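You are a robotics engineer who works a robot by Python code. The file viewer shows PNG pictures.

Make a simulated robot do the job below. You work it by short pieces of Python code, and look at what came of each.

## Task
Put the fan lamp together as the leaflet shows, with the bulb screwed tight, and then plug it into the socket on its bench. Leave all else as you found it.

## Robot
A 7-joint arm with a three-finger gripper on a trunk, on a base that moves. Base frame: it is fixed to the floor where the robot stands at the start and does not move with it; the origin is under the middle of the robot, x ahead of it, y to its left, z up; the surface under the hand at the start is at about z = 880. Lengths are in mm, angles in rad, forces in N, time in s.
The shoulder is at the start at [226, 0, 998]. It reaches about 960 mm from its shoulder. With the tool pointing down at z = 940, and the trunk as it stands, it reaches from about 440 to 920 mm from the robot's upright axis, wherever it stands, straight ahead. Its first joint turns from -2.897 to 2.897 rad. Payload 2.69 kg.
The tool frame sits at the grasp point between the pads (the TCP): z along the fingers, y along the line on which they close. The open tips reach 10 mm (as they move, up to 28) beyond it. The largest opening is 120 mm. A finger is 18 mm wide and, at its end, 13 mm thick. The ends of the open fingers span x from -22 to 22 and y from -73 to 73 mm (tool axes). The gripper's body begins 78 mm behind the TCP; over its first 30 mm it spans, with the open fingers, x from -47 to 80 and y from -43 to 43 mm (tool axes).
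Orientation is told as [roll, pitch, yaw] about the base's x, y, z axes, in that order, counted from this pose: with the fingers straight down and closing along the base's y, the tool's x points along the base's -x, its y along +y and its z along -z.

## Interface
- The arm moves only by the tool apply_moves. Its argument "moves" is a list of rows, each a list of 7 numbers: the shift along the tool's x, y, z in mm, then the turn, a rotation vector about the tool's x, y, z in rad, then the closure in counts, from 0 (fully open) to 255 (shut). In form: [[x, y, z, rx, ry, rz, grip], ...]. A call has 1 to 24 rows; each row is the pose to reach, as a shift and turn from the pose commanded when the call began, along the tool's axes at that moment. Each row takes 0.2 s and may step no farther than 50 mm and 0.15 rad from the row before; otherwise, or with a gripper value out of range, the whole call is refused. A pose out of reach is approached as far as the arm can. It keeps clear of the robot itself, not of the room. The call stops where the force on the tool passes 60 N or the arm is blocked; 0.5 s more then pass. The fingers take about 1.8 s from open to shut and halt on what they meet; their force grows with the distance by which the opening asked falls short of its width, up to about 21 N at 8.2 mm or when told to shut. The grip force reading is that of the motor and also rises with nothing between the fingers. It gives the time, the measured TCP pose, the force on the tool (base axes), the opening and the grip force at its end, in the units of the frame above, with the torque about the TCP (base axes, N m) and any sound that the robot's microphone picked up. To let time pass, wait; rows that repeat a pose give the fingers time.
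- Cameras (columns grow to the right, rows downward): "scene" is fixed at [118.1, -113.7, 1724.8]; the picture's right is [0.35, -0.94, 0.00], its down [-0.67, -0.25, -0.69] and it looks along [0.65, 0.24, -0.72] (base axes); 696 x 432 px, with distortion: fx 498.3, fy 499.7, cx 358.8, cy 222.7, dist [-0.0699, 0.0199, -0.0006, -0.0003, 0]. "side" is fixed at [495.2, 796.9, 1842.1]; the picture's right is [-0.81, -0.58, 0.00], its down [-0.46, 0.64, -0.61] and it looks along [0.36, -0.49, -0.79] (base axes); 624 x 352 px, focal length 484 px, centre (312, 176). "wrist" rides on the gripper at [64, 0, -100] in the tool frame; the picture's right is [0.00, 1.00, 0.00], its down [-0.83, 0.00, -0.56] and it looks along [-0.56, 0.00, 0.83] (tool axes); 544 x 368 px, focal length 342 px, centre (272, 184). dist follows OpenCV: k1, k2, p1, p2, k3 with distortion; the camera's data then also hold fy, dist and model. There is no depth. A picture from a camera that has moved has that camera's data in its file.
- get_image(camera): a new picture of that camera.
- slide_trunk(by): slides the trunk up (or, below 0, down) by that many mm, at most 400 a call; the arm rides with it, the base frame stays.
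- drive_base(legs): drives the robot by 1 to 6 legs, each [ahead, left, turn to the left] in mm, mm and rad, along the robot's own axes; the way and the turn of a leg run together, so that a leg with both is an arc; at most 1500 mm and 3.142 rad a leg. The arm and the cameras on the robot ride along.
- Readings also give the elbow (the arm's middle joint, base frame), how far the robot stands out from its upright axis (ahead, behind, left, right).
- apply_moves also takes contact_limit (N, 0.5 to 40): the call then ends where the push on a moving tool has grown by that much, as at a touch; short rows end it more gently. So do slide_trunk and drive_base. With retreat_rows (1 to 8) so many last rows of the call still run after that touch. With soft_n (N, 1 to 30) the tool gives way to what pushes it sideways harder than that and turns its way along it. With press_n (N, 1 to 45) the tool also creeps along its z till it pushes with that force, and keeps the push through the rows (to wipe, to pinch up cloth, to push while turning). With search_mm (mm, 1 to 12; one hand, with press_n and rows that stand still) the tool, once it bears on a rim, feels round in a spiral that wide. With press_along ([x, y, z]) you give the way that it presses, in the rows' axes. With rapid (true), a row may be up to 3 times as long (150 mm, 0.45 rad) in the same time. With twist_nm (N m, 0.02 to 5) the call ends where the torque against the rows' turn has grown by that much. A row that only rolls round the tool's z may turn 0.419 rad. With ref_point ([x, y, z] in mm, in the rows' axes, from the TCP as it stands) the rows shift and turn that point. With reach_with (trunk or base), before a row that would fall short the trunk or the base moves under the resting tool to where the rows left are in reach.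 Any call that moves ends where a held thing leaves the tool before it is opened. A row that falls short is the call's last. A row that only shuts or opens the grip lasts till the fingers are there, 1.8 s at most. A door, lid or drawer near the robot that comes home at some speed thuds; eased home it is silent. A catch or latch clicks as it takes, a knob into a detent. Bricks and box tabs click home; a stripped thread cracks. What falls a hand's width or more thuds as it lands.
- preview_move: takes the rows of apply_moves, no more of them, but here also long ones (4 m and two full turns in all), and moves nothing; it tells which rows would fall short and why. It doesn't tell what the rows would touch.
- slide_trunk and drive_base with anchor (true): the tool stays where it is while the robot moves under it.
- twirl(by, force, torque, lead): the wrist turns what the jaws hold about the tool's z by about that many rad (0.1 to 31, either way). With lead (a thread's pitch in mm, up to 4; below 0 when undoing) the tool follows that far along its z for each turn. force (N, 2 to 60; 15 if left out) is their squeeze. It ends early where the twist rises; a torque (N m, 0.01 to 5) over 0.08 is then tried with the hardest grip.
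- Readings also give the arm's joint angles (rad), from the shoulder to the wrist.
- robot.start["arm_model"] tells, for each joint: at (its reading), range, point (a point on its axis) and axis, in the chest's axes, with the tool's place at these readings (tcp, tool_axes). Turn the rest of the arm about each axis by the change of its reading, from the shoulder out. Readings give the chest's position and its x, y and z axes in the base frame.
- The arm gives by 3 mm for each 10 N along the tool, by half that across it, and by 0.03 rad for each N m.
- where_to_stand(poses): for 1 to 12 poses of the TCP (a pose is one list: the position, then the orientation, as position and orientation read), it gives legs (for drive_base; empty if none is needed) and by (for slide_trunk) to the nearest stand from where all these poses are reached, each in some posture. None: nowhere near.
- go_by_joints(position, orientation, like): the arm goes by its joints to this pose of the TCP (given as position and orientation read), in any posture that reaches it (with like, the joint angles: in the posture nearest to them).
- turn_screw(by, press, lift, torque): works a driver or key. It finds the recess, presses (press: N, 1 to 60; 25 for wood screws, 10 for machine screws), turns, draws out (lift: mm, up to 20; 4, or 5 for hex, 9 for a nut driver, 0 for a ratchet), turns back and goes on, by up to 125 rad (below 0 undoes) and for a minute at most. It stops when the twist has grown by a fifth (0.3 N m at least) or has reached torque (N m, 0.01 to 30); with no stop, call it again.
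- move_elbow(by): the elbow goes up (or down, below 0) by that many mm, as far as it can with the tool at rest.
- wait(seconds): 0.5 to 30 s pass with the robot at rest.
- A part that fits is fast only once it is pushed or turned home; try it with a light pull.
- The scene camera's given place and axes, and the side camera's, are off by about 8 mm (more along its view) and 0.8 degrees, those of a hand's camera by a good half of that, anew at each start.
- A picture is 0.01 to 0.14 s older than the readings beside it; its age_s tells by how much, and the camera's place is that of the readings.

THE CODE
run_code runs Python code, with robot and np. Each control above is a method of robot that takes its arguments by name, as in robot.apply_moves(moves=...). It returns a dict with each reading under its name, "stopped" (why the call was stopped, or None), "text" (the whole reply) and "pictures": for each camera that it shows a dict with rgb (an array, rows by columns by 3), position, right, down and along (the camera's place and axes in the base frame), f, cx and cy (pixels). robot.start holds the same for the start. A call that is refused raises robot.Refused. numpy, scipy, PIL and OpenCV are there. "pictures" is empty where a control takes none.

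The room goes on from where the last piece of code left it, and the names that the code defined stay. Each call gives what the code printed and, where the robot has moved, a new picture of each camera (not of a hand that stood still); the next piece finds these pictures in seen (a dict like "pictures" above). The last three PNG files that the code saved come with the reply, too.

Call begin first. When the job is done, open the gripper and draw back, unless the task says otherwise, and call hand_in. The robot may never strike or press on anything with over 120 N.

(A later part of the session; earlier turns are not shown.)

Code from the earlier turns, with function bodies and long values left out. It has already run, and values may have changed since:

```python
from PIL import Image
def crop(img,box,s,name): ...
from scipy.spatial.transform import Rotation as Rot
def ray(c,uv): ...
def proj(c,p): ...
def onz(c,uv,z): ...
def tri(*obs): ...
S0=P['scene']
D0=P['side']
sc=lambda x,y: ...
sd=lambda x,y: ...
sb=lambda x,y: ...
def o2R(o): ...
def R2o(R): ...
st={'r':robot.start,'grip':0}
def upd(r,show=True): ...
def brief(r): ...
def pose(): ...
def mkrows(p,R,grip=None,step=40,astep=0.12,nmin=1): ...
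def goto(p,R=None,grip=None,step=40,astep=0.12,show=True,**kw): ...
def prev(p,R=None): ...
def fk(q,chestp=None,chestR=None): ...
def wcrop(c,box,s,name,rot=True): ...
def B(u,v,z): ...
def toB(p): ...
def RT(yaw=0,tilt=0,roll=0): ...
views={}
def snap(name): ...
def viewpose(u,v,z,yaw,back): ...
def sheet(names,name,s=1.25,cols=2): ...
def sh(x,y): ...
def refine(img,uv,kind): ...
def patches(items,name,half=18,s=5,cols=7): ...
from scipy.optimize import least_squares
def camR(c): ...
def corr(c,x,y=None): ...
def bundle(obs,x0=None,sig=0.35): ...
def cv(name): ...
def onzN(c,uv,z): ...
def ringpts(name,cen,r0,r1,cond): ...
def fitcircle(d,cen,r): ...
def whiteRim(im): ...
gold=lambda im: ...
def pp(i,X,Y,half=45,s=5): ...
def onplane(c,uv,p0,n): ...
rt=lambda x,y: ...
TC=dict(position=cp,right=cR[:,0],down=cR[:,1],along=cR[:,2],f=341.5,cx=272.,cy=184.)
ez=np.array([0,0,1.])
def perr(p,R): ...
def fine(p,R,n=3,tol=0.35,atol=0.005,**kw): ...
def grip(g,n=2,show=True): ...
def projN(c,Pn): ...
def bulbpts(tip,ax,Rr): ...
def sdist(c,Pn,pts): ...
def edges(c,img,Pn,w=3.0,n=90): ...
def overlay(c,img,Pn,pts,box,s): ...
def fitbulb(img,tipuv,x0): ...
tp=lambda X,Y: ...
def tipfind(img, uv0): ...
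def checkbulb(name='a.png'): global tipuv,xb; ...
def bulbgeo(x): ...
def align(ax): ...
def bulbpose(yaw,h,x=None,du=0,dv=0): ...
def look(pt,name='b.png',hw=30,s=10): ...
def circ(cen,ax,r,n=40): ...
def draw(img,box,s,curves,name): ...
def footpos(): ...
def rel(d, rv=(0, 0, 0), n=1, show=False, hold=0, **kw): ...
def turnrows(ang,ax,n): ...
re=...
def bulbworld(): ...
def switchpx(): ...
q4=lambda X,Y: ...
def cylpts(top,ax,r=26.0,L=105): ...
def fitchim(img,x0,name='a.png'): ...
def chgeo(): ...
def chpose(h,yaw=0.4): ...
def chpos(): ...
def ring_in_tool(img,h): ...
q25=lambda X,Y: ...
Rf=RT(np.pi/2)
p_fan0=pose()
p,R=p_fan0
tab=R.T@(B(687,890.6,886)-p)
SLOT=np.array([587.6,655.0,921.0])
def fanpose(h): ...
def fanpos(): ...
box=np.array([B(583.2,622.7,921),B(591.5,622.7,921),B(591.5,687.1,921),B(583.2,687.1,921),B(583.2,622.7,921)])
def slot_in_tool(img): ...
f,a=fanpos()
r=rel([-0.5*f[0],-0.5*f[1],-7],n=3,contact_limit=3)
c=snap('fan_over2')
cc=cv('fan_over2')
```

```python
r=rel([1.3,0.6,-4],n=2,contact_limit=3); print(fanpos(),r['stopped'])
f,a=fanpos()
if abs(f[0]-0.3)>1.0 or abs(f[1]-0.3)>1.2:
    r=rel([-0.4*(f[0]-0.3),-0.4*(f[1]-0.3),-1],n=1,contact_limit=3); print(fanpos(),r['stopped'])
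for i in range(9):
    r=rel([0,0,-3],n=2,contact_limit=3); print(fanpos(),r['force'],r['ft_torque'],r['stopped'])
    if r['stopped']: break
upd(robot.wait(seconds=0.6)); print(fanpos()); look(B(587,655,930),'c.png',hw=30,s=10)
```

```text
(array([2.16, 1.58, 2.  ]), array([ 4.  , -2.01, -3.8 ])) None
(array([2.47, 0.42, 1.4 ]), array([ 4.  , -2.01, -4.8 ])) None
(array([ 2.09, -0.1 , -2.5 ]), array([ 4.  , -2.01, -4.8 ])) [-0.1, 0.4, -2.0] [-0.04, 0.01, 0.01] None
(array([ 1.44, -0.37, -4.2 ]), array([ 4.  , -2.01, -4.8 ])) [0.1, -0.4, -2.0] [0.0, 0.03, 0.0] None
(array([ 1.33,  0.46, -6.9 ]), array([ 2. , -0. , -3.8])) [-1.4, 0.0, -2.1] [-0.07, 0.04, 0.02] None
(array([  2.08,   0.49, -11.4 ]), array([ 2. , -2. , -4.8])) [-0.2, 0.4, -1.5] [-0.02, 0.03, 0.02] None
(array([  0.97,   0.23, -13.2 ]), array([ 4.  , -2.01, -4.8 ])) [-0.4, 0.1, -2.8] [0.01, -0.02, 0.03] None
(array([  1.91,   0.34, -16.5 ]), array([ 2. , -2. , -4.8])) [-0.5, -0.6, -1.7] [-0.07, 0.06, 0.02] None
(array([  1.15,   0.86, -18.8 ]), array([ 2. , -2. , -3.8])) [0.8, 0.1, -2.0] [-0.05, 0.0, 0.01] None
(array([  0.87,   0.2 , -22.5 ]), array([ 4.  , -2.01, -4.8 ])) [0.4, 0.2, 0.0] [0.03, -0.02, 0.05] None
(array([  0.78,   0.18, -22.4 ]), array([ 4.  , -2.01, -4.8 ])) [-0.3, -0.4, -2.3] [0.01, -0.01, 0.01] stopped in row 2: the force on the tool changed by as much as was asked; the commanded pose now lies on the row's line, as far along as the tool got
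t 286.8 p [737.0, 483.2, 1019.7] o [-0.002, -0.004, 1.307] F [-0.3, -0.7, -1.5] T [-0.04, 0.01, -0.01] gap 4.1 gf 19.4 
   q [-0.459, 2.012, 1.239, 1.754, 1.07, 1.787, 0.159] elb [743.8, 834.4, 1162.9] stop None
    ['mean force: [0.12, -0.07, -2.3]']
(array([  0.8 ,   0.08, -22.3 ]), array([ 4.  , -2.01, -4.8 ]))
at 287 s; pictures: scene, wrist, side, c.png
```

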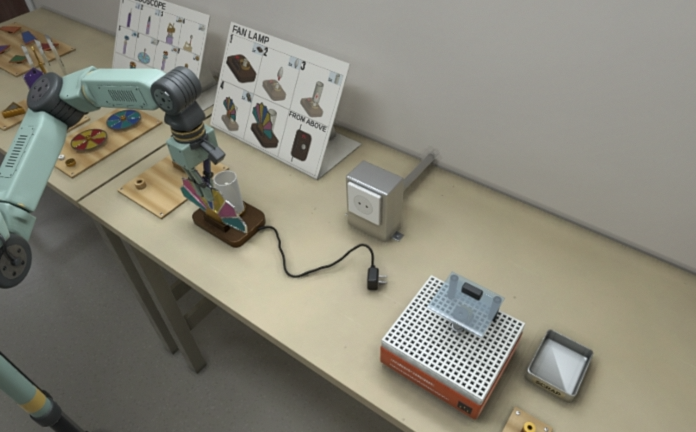

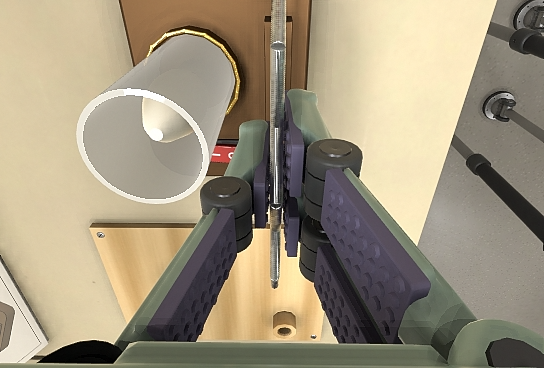

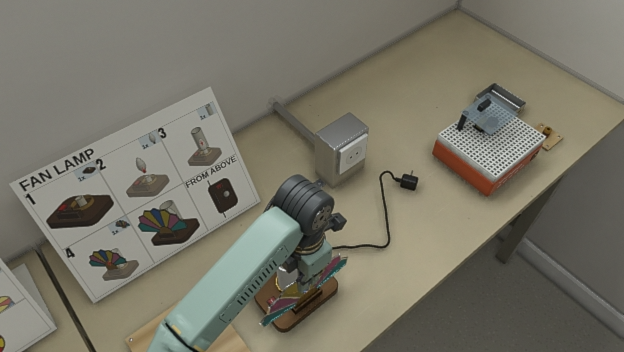

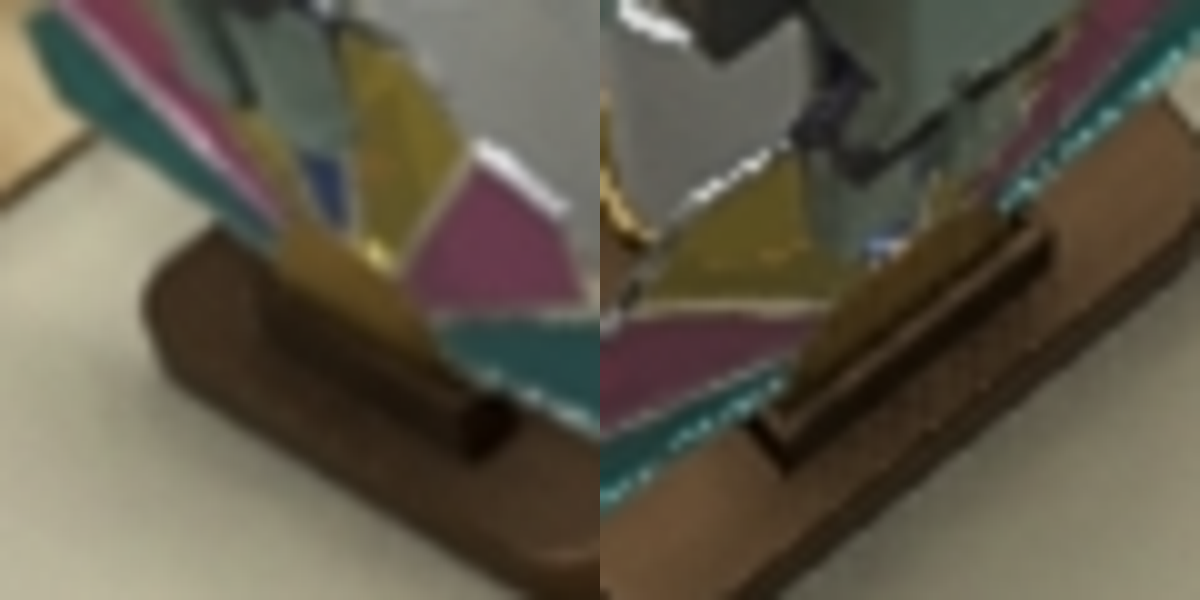

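```python
r=upd(robot.apply_moves(moves=[[0,0,0,0,0,0,st['grip']]]*10,press_n=9)); print(fanpos())
for i in range(5):
    r=rel([0,0,0.8],hold=2); fm=eval(re.search(r'mean force: (\[.*?\])',r['text']).group(1)); print(fanpos()[0],fm)
    if fm[2]<1.5: break
```

```text
t 289.0 p [736.9, 482.0, 1021.6] o [-0.007, -0.005, 1.309] F [0.6, 0.3, 5.7] T [0.04, -0.06, -0.01] gap 4.1 gf 19.5 
   q [-0.459, 2.012, 1.239, 1.756, 1.072, 1.785, 0.155] elb [743.6, 833.0, 1162.1] stop None
    ['mean force: [0.16, 0.11, 6.39]', "joints allow a turn about the tool's z of: [2.967, -3.142]"]
(array([  1.62,  -0.99, -20.4 ]), array([ 4.99, -7.01, -2.81]))
[  1.62  -0.99 -20.4 ] [0.41, 0.2, 5.58]
[  1.38  -0.99 -20.4 ] [0.29, 0.6, 3.92]
[  1.38  -0.99 -20.4 ] [0.17, 0.41, 1.6]
[  0.76  -0.87 -20.3 ] [0.27, -0.9, -0.05]
at 292 s; pictures: scene, wrist, side
```

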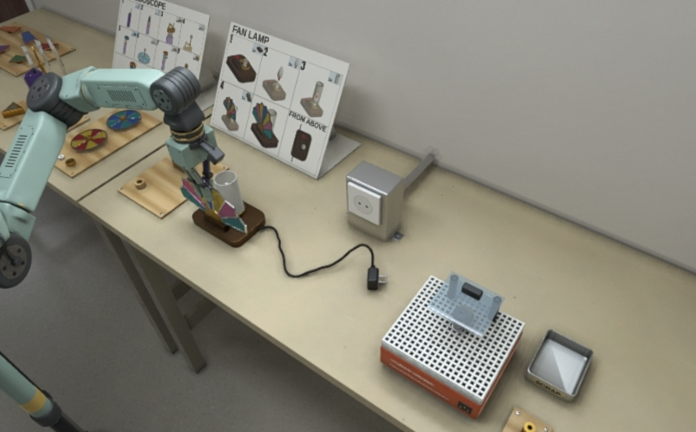

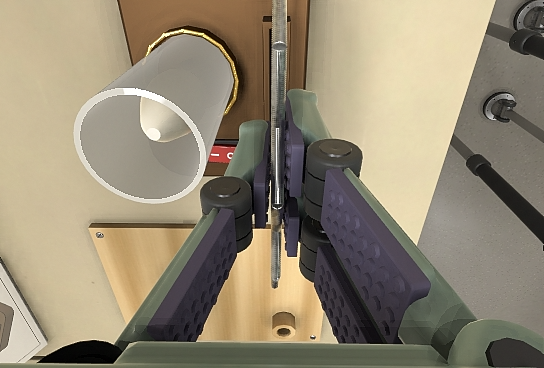

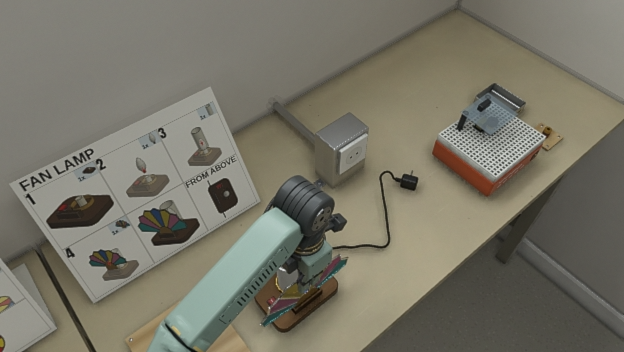

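```python
grip(218,3); c=snap('fan_rel'); wcrop(c,(60,0,390,300),3,'a.png',False)
r=rel([0,0,30],n=6,contact_limit=2.5,show=True)
if not r['stopped']:
    grip(190,2,False)
    r=rel([0,0,45],n=6,contact_limit=2.5,show=True)
look(B(600,655,960),'c.png',hw=75,s=4)
```

```text
t 292.8 p [737.0, 483.5, 1018.4] o [-0.005, -0.003, 1.307] F [-0.1, -0.7, -0.3] T [0.0, 0.0, 0.0] gap 16.7 gf 0.1 
   q [-0.463, 2.009, 1.237, 1.761, 1.07, 1.784, 0.155] elb [742.4, 834.0, 1165.1] stop None
    ['mean force: [0.06, -0.19, -0.25]', "joints allow a turn about the tool's z of: [2.967, -3.142]"]
t 294.4 p [735.4, 482.3, 1050.6] o [-0.005, -0.003, 1.307] F [-0.8, -0.3, 1.0] T [0.02, 0.02, -0.01] gap 16.7 gf 0.1 
   q [-0.447, 2.047, 1.206, 1.696, 1.038, 1.831, 0.175] elb [736.5, 826.4, 1174.4] stop None
    ["joints allow a turn about the tool's z of: [2.793, -3.142]"]
t 297.5 p [737.9, 483.2, 1095.0] o [-0.005, -0.003, 1.307] F [-0.5, -0.4, 0.1] T [0.02, 0.03, 0.0] gap 31.0 gf 0.1 
   q [-0.422, 2.103, 1.169, 1.592, 1.0, 1.904, 0.206] elb [726.3, 818.8, 1194.6] stop None
    ["joints allow a turn about the tool's z of: [2.793, -3.142]"]
at 298 s; pictures: scene, wrist, side, a.png, c.png
```

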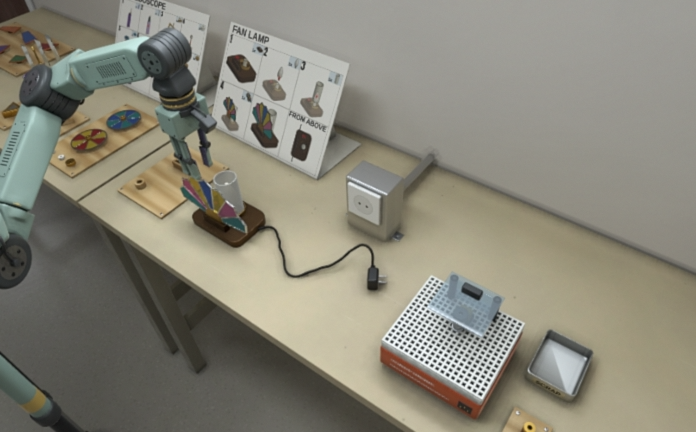

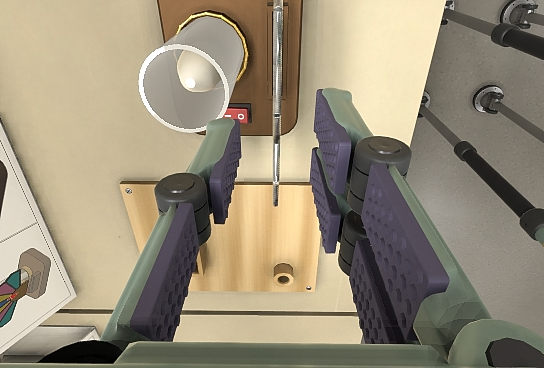

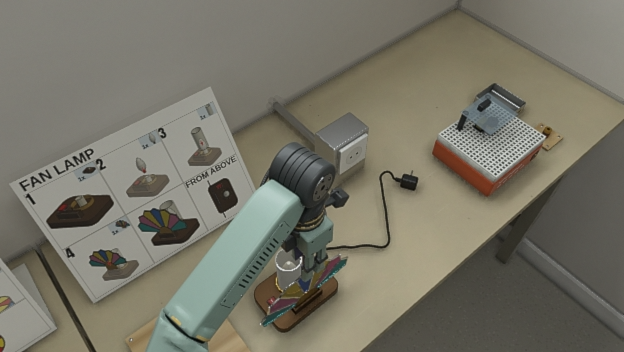

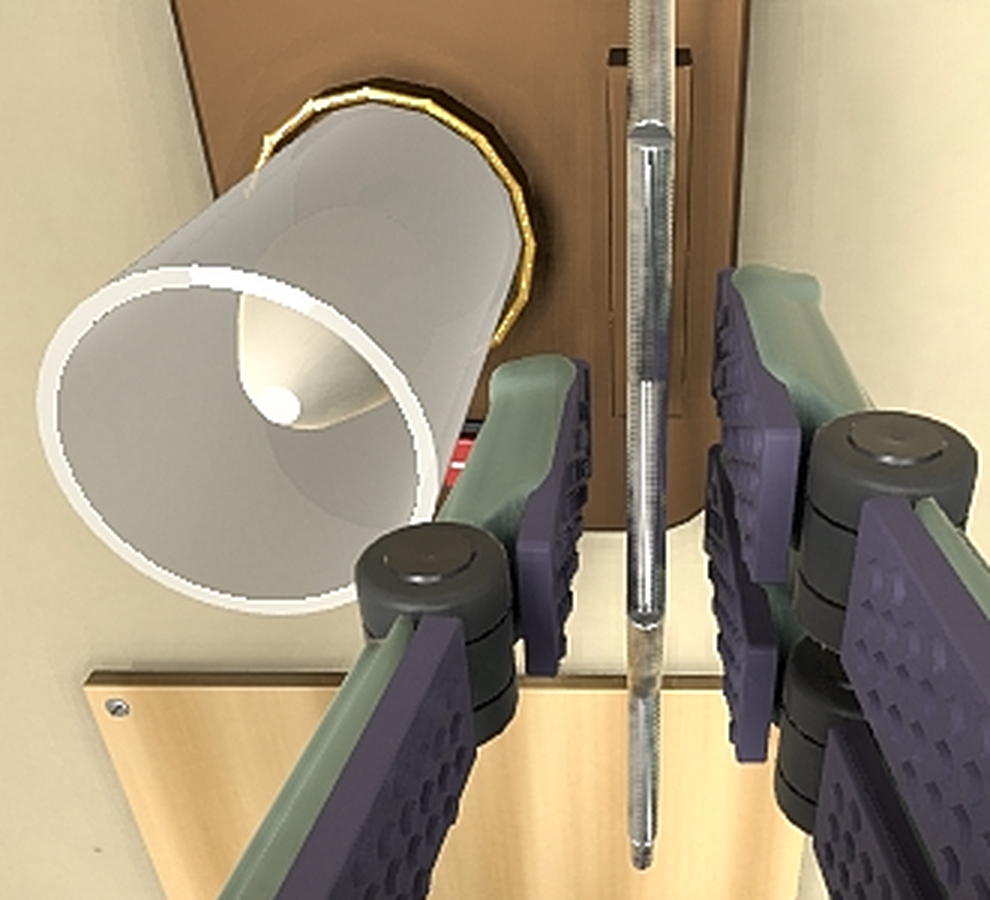

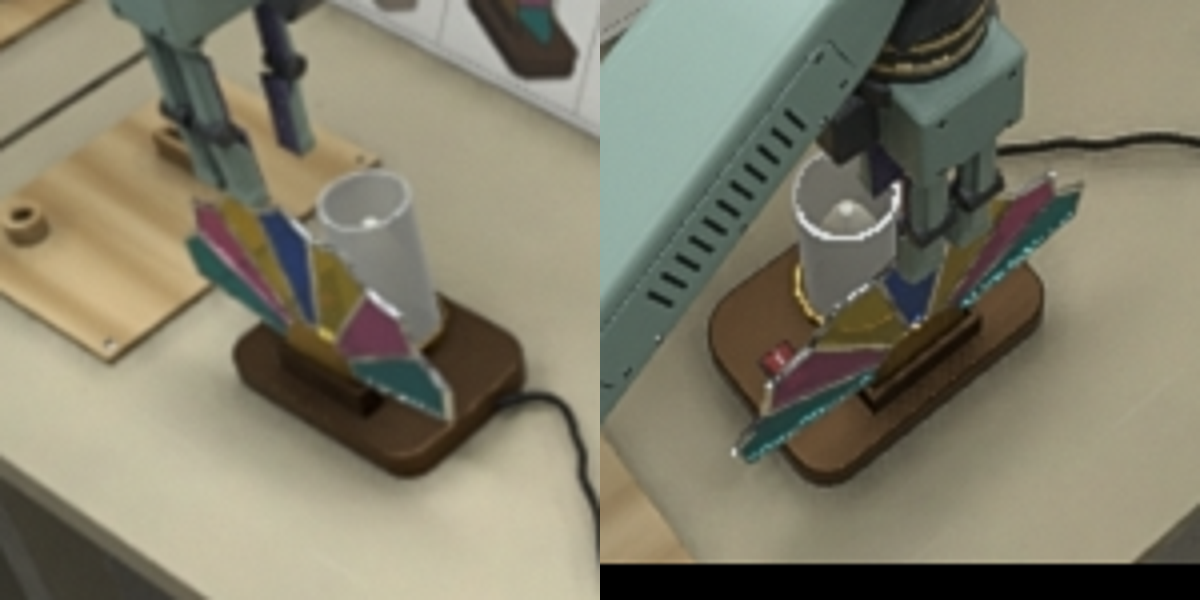

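```python
r=goto(B(620,700,1130),RT(0.8),grip=0)
r=upd(robot.drive_base(legs=[[-5,-470,0]],contact_limit=15)); print(r['robot x, y, heading'],toB(np.array([*r['robot x, y, heading'][:2],0])),toB(pose()[0]),toB(np.array(r['elbow'])))
```

```text
t 299.5 p [778.0, 518.6, 1130.5] o [0.001, 0.005, 0.543] F [0.5, -0.5, 0.0] T [0.01, 0.0, -0.01] gap 119.8 gf 0.2 
   q [-0.471, 2.096, 1.115, 1.47, 1.03, 2.014, 1.1] elb [724.1, 832.8, 1192.1] stop None
    ["joints allow a turn about the tool's z of: [1.745, -4.014]"]
t 309.5 p [658.1, 62.3, 1129.8] o [0.001, 0.005, 0.547] F [-0.1, 0.2, -0.1] T [-0.04, 0.0, 0.01] gap 119.8 gf 0.1 
   q [-0.471, 2.096, 1.117, 1.47, 1.03, 2.014, 1.098] elb [608.2, 377.9, 1191.4] stop None
[80.4, 395.2, -0.248] [-23.5  402.61   0.  ] [ 620.19  228.77 1129.8 ] [ 491.13  521.06 1191.4 ]
at 309 s; pictures: scene, wrist, side
```

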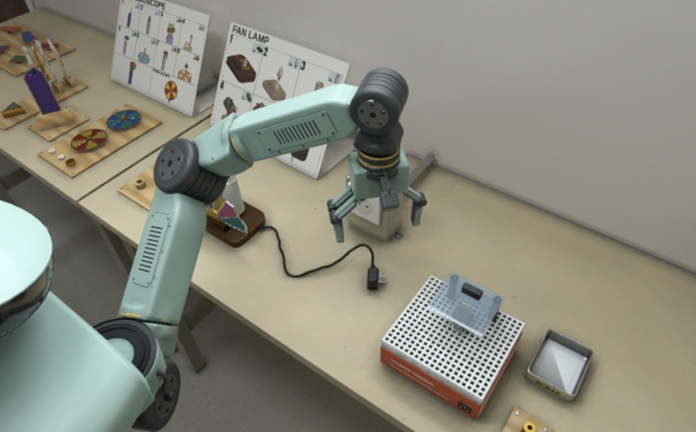

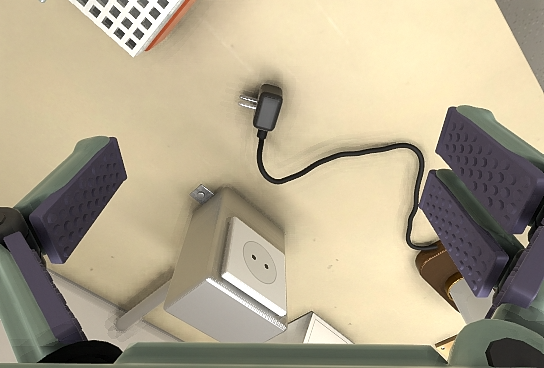

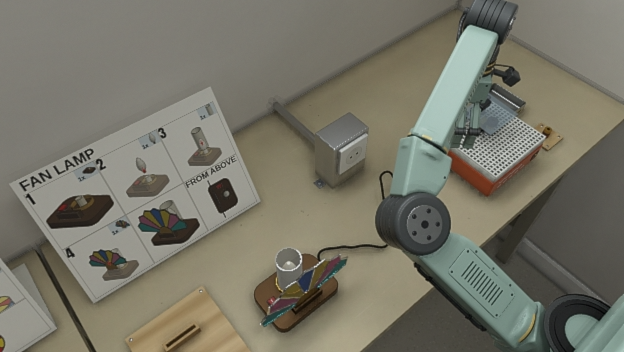

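```python
snap('p0')
print('plug',toB(onz(cv('p0'),(270,110),905)))
print('grinder corners',[toB(tri((S0,a),(D0,b))[0]) for a,b in [((432,277),(438,136)),((382,341),(495,186))]])
FANP=np.array([B(587.6,655+dv,z) for dv,z in [(0,1039),(-46,1031),(-85,1003),(-110,962),(46,1031),(85,1003),(110,962)]]+[B(642,655,1006)])
def clearance():
    pts,tcp,_=fk(st['r']['joint angles']); best=1e9
    for a,b in zip(pts[1:-1],pts[2:]):
        for t in np.linspace(0,1,12): best=min(best,np.linalg.norm(FANP-(a+(b-a)*t),axis=1).min())
    return round(best)
for n,a in [('p1',(670,262,975,0,60)),('p2',(670,262,985,0.9,55))]:
    p,R=viewpose(*a)
    if n=='p1': goto(p+[0,0,90],R,show=False)
    r=goto(p,R,show=False); upd(robot.wait(seconds=0.5)); snap(n); print('clear',clearance())
wcrop(views['p1'],(190,60,370,260),5,'a.png',False); wcrop(views['p2'],(190,60,370,260),5,'b.png',False)
```

```text
plug [664.71 272.3  905.  ]
grinder corners [array([701.87, 147.84, 959.64]), array([526.76, 152.65, 950.54])]
t 312.9 p [656.1, 96.7, 976.3] o [-0.001, -0.001, -0.256] F [0.1, -0.1, 0.1] T [-0.01, -0.01, 0.06] gap 119.8 gf 0.0 
   q [-0.663, 1.883, 1.229, 1.888, 1.159, 1.778, 1.826] elb [623.6, 445.1, 1121.3] stop None
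    ['mean force: [-0.25, -0.05, 0.21]']
clear 135
t 315.3 p [671.3, 48.7, 985.2] o [0.004, 0.0, 0.638] F [0.6, -0.4, -0.3] T [-0.04, 0.0, -0.02] gap 119.8 gf 0.0 
   q [-0.536, 1.998, 1.347, 1.724, 1.11, 1.71, 0.986] elb [621.6, 398.4, 1157.2] stop None
    ['mean force: [0.06, -0.07, -0.07]']
clear 165
at 315 s; pictures: scene, wrist, side, a.png, b.png
```

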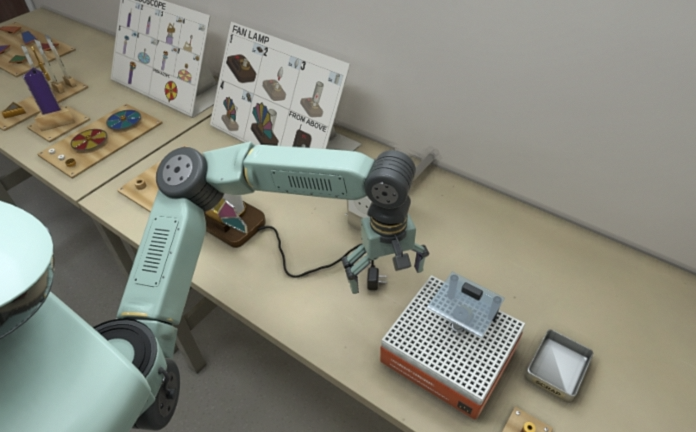

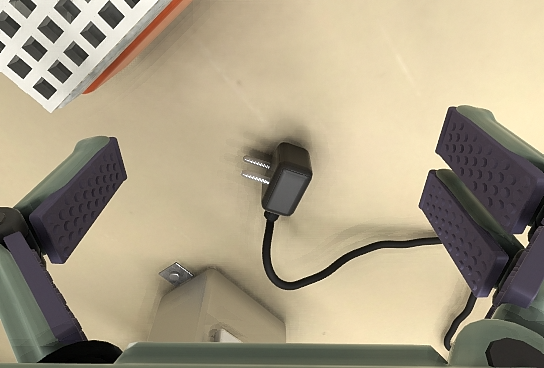

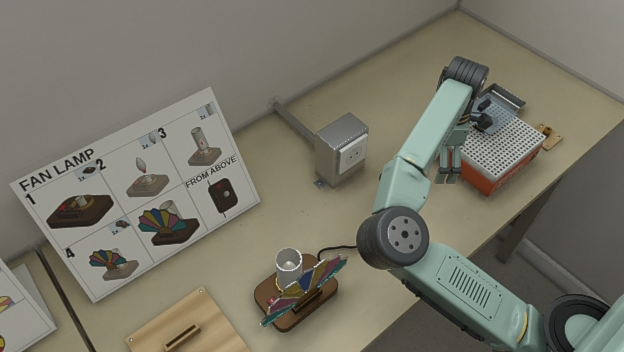

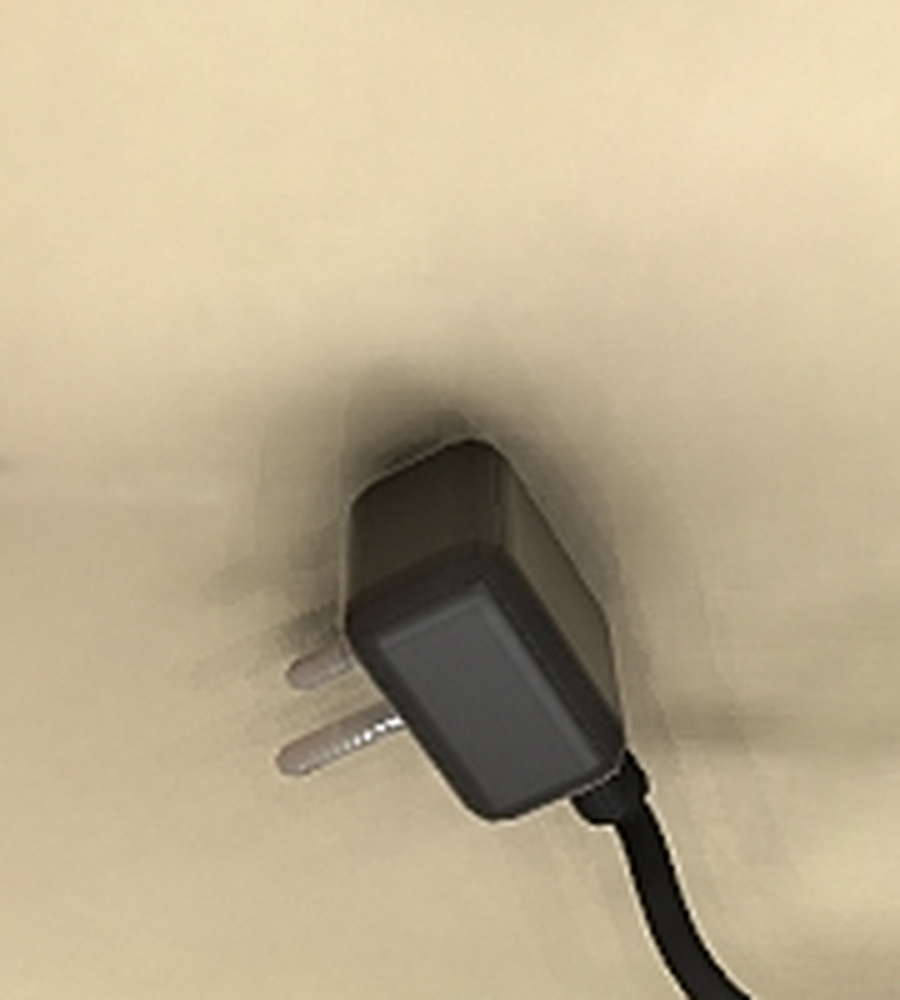

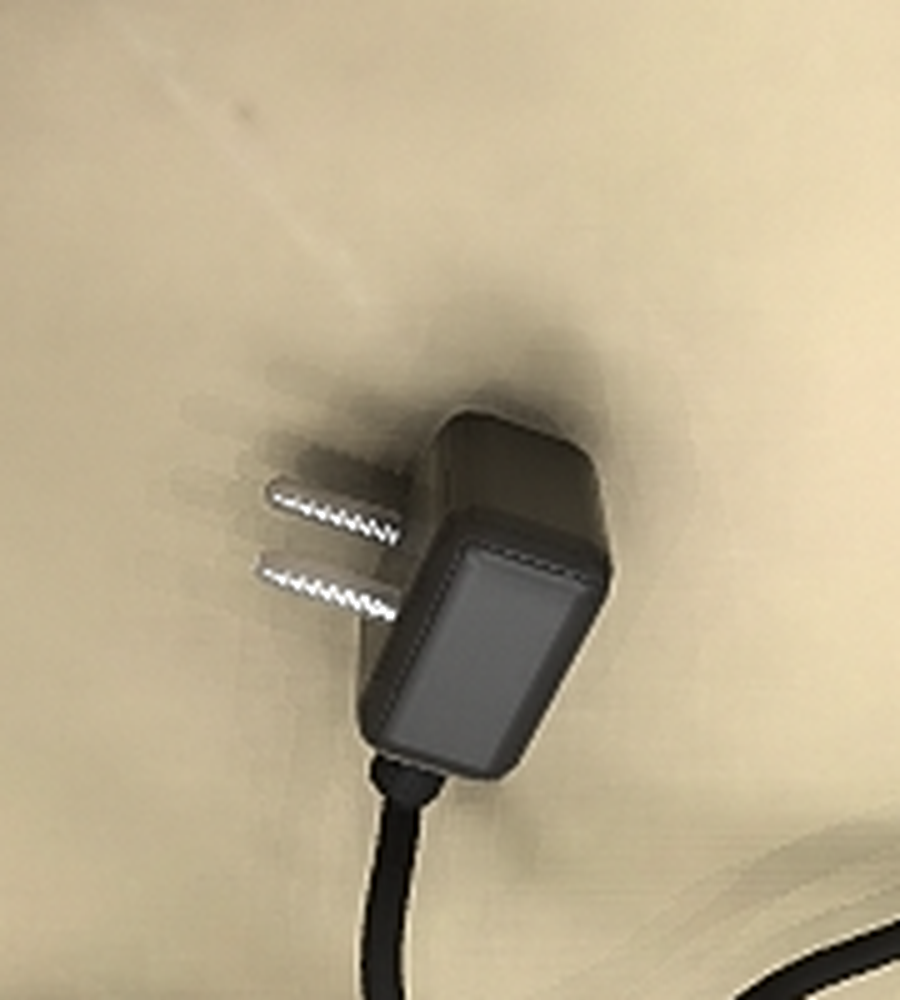

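```python
for n,a in [('p3',(665,272,990,2.07,55)),('p4',(665,272,995,3.3,45))]:
    p,R=viewpose(*a)
    r=goto(p,R,show=False); upd(robot.wait(seconds=0.5)); snap(n); print('clear',clearance())
wcrop(views['p3'],(190,60,370,260),5,'a.png',False); wcrop(views['p4'],(190,60,370,260),5,'b.png',False)
```

```text
t 318.2 p [726.4, 39.1, 989.6] o [-0.005, -0.001, 1.809] F [-0.6, 0.5, -0.2] T [-0.02, 0.01, -0.02] gap 119.8 gf 0.1 
   q [-0.473, 2.019, 1.436, 1.532, 1.127, 1.712, -0.035] elb [621.5, 378.0, 1158.8] stop None
    ['mean force: [-0.11, 0.06, 0.16]']
clear 174
t 321.4 p [757.9, 88.1, 994.7] o [0.001, 0.0, 3.04] F [0.3, -0.8, 0.6] T [0.0, 0.03, -0.02] gap 119.8 gf 0.0 
   q [-0.588, 2.033, 1.442, 1.524, 1.108, 1.707, -1.147] elb [612.4, 413.3, 1165.4] stop None
    ['mean force: [-0.16, -0.25, -0.14]']
clear 173
at 321 s; pictures: scene, wrist, side, a.png, b.png
```

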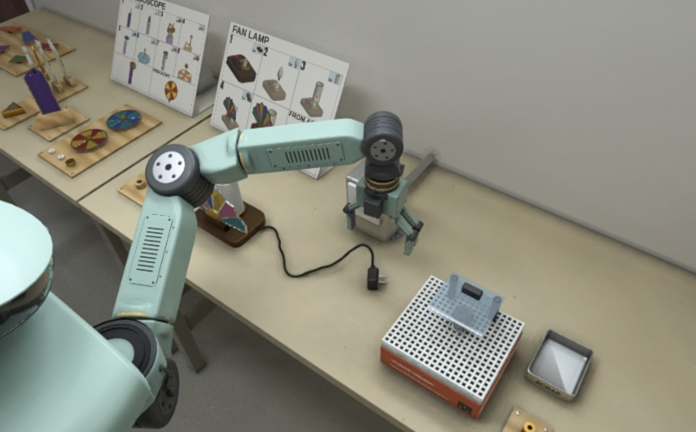

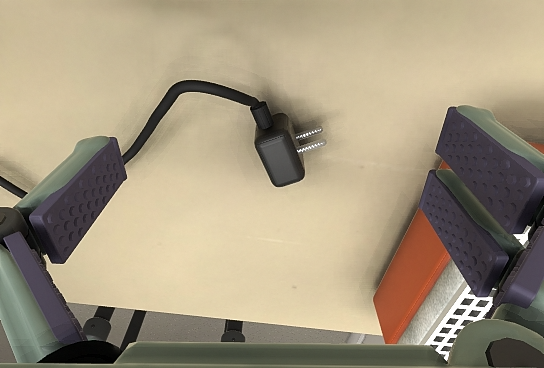

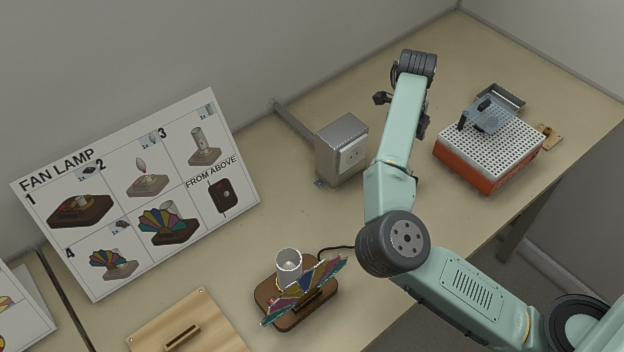

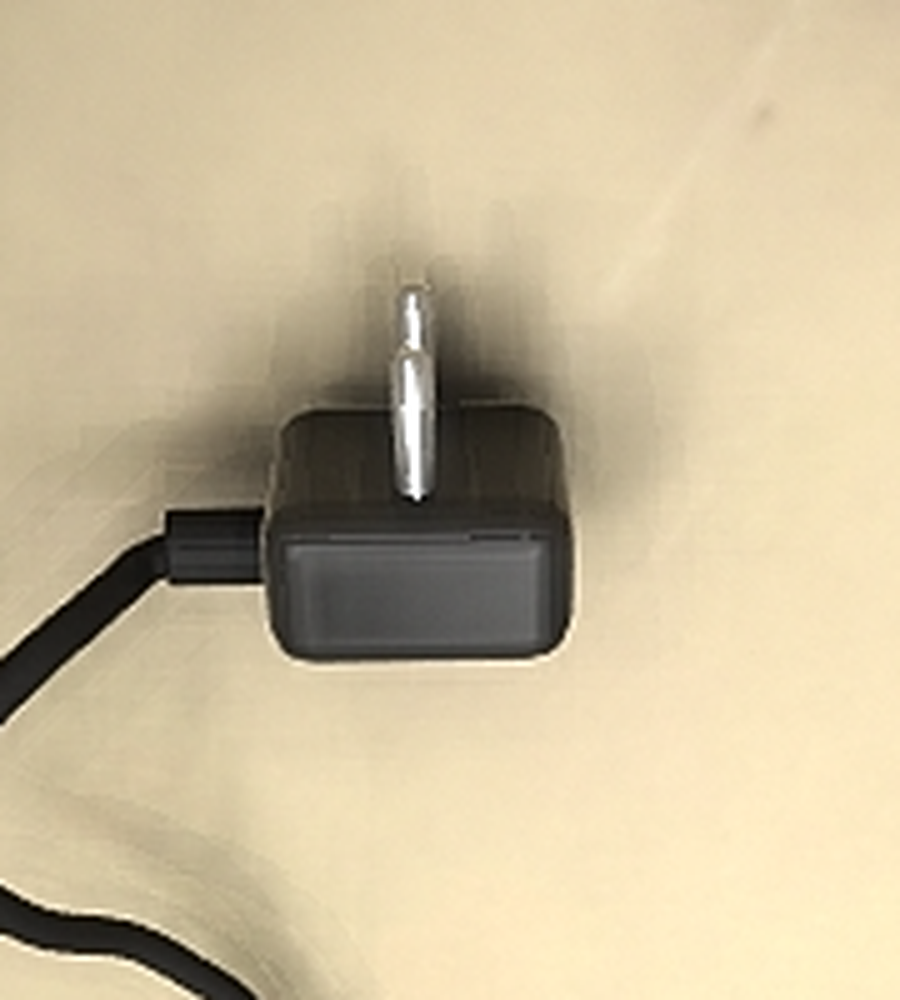

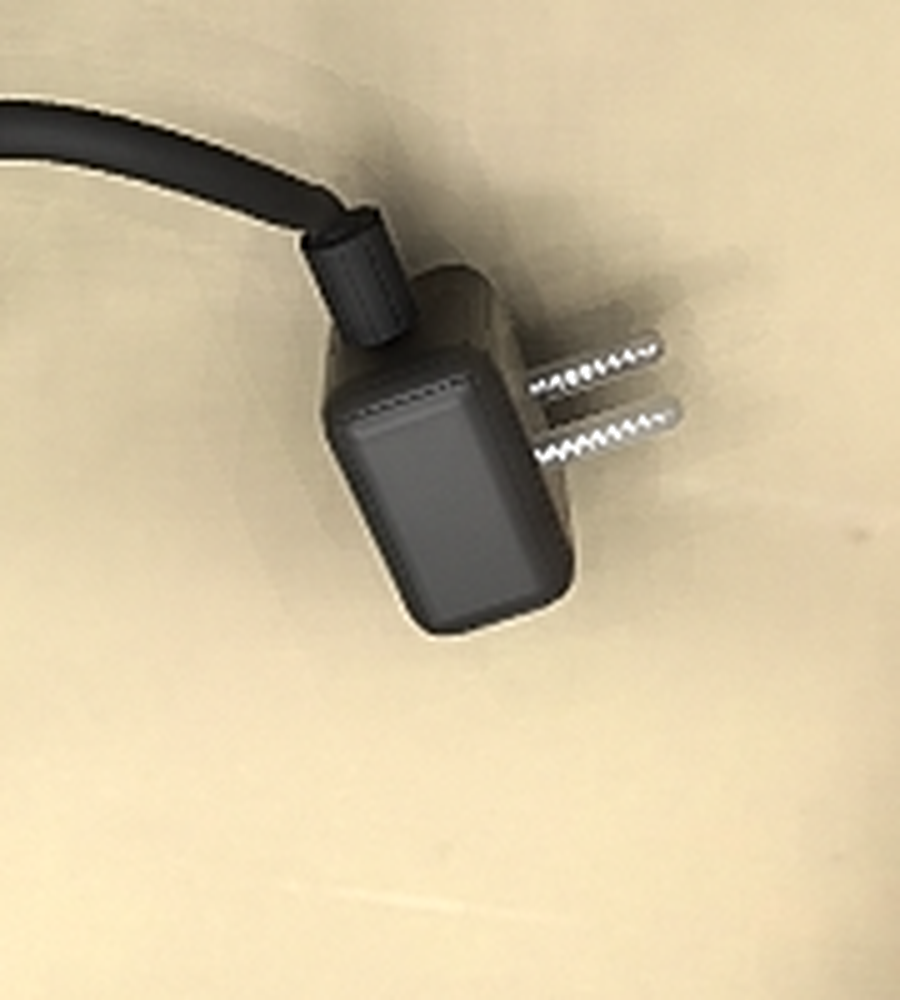

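```python
q5=lambda X,Y:np.array([190+(X+.5)/5-.5,60+(Y+.5)/5-.5])
PV=['p1','p2','p3','p4']
PL={}
for n,l in dict(lo=[(290,679),(266,488),(413,285),(664,344)],up=[(277,765),(255,565),(414,347),(683,413)],sr=[None,None,(167,546),(341,226)],top=[(485,700),(485,655),(418,598),(445,520)]).items():
    p,e=tri(*[(cv(v_),q5(*xy)) for v_,xy in zip(PV,l) if xy]); PL[n]=toB(p); print(n,toB(p),e)
sph=np.array([[np.cos(a)*np.cos(b),np.sin(a)*np.cos(b),np.sin(b)] for a in np.linspace(0,2*np.pi,16,endpoint=False) for b in np.linspace(-np.pi/2,np.pi/2,9)])
sg=np.array([[a,b,c] for a in(-1,1) for b in(-1,1) for c in(-1,1)])
def rbox(cen,Rm,half,rr): 
    loc=(sg*(np.array(half)-rr))[:,None,:]+sph[None]*rr; return loc.reshape(-1,3)@Rm.T+cen
# plug frame: a = pin direction, b = cord direction, c = a x b
def plugR(ang): 
    b=B(np.cos(ang),np.sin(ang),0); a=B(np.sin(ang),-np.cos(ang),0); return np.c_[a,b,np.cross(a,b)]
def pm(x): return rbox(B(x[0],x[1],x[2]),plugR(x[3]),x[4:7],x[7])
x=np.array([PL['top'][0],PL['top'][1],(PL['top'][2]+880)/2,0.5,11,18,(PL['top'][2]-880)/2,4])
for it in range(3):
    E={n:edges(cv(n),views[n]['rgb'],pm(x),4 if it==0 else 2) for n in PV}
    s=least_squares(lambda x:np.concatenate([sdist(cv(n),pm(x),E[n]) for n in PV]),x,loss='cauchy',f_scale=0.5,x_scale=[1,1,1,.03,1,1,1,1]); x=s.x; print(x)
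xp=x
o_=Image.new('RGB',(1200,1200)); [o_.paste(overlay(cv(n),views[n]['rgb'],pm(x),E[n],(230,100,350,220),5),(600*(k%2),600*(k//2))) for k,n in enumerate(PV)]; o_.save('a.png')
for n in PL: print(n,plugR(x[3]).T@(B(*PL[n])-B(*x[:3])))
```

```text
lo [682.96 242.34 886.47] [0.8, 0.7, 0.6, 0.8]
up [682.71 242.08 906.27] [0.9, 1.0, 0.4, 0.7]
sr [695.88 287.92 896.44] [0.7, 0.7]
top [666.38 268.9  912.5 ] [0.8, 0.3, 0.7, 0.4]
[666.81 268.82 896.9    0.53  11.81  19.39  17.03   5.43]
[667.   268.9  896.84   0.54  11.97  19.77  17.3    6.14]
[667.02 268.88 896.82   0.54  11.99  19.8   17.36   6.25]
lo [ 30.96   0.06 -10.34]
up [31.05 -0.28  9.45]
sr [-1.54 34.54 -0.38]
top [-0.34 -0.54 15.68]
at 321 s; pictures: a.png
```

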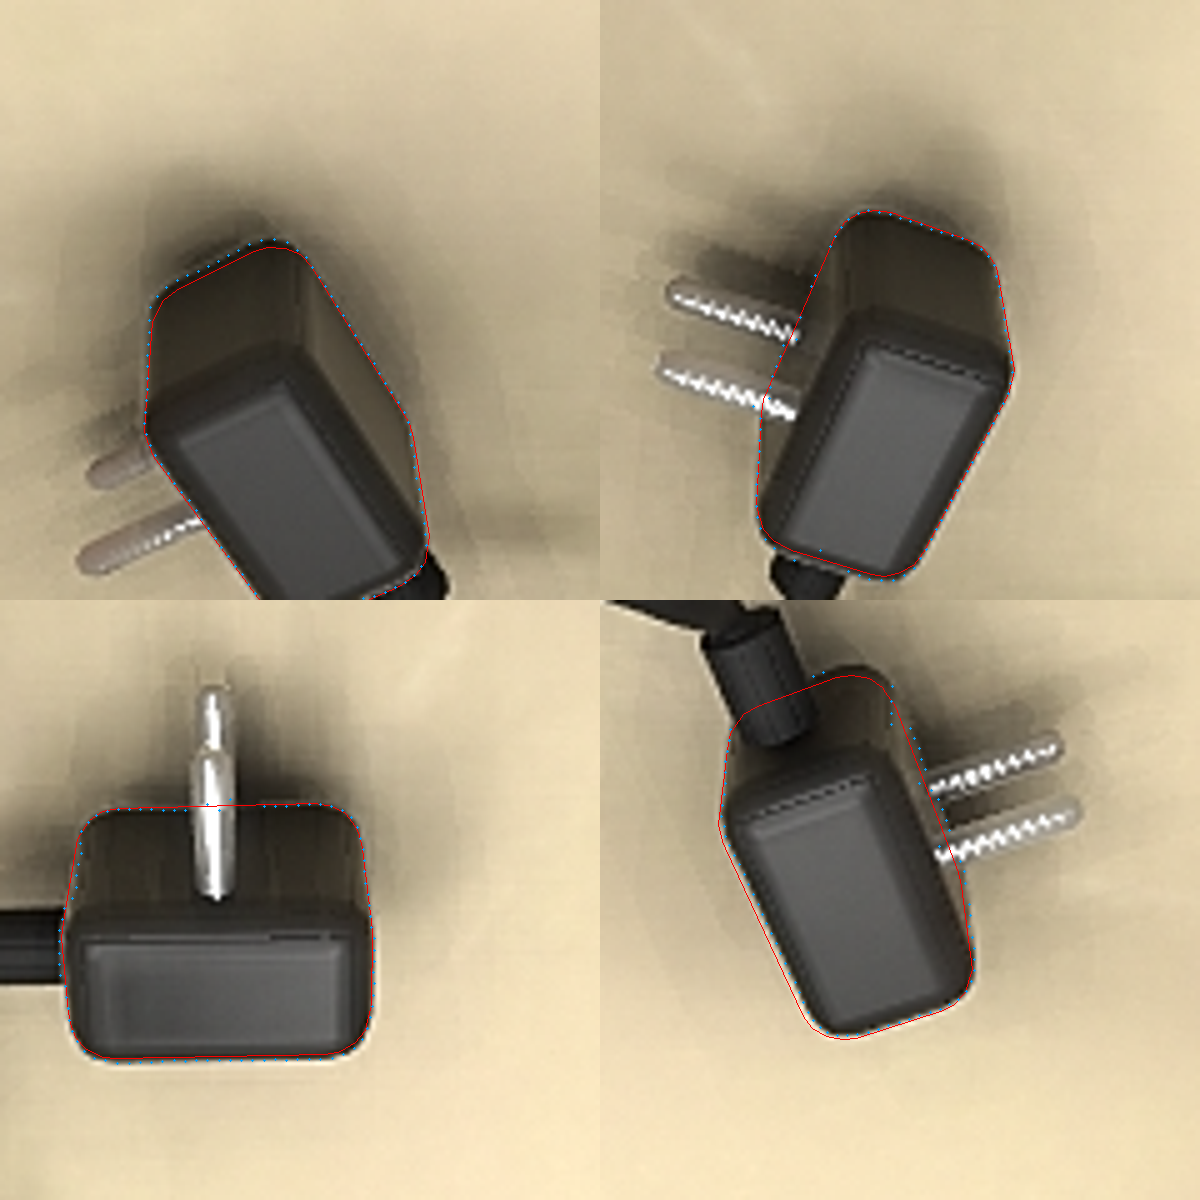

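```python
p,R=pose(); goto(B(660,290,1040),RT(2.0),show=False)
r=goto(B(660,330,1040),RT(0.5,0.1),show=False)
r=goto(B(690,365,1030),RT(0.0,0.45),show=False); upd(robot.wait(seconds=0.5)); snap('k1'); print('clear',clearance())
r=goto(B(690,290,1010),RT(0.55,0.45),show=False); upd(robot.wait(seconds=0.5)); snap('k2'); print('clear',clearance())
r=goto(B(700,365,1085),RT(0.0,0.05),show=False); upd(robot.wait(seconds=0.5)); snap('k3'); print('clear',clearance())
wcrop(views['k1'],(0,0,544,368),2.5,'a.png',False); wcrop(views['k2'],(0,0,544,368),2.5,'b.png',False); wcrop(views['k3'],(0,0,544,368),2.5,'c.png',False)
```

```text
t 329.2 p [761.9, 178.9, 1028.6] o [-0.005, -0.452, -0.251] F [0.2, 0.5, 0.0] T [0.03, -0.02, 0.02] gap 119.8 gf 0.0 
   q [-0.913, 1.81, 1.056, 1.974, 1.546, 1.731, 2.051] elb [592.8, 530.6, 1103.2] stop None
    ['mean force: [0.05, -0.13, 0.17]']
clear 150
t 331.1 p [740.4, 102.1, 1011.9] o [-0.002, -0.45, 0.292] F [-1.1, 0.0, -0.8] T [-0.01, 0.01, 0.03] gap 119.8 gf 0.0 
   q [-0.614, 1.977, 1.264, 1.855, 1.534, 1.845, 1.356] elb [618.0, 425.2, 1152.5] stop None
    ['mean force: [-0.22, -0.43, 0.18]']
clear 161
t 333.2 p [769.5, 173.7, 1084.6] o [0.004, -0.046, -0.262] F [0.1, -0.4, -0.3] T [0.0, 0.01, -0.02] gap 119.8 gf 0.1 
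   q [-0.716, 1.97, 1.138, 1.47, 1.218, 1.983, 2.241] elb [606.1, 457.5, 1155.2] stop None
    ['mean force: [0.11, -0.13, 0.03]']
clear 171
at 333 s; pictures: scene, wrist, side, a.png, b.png, c.png
```

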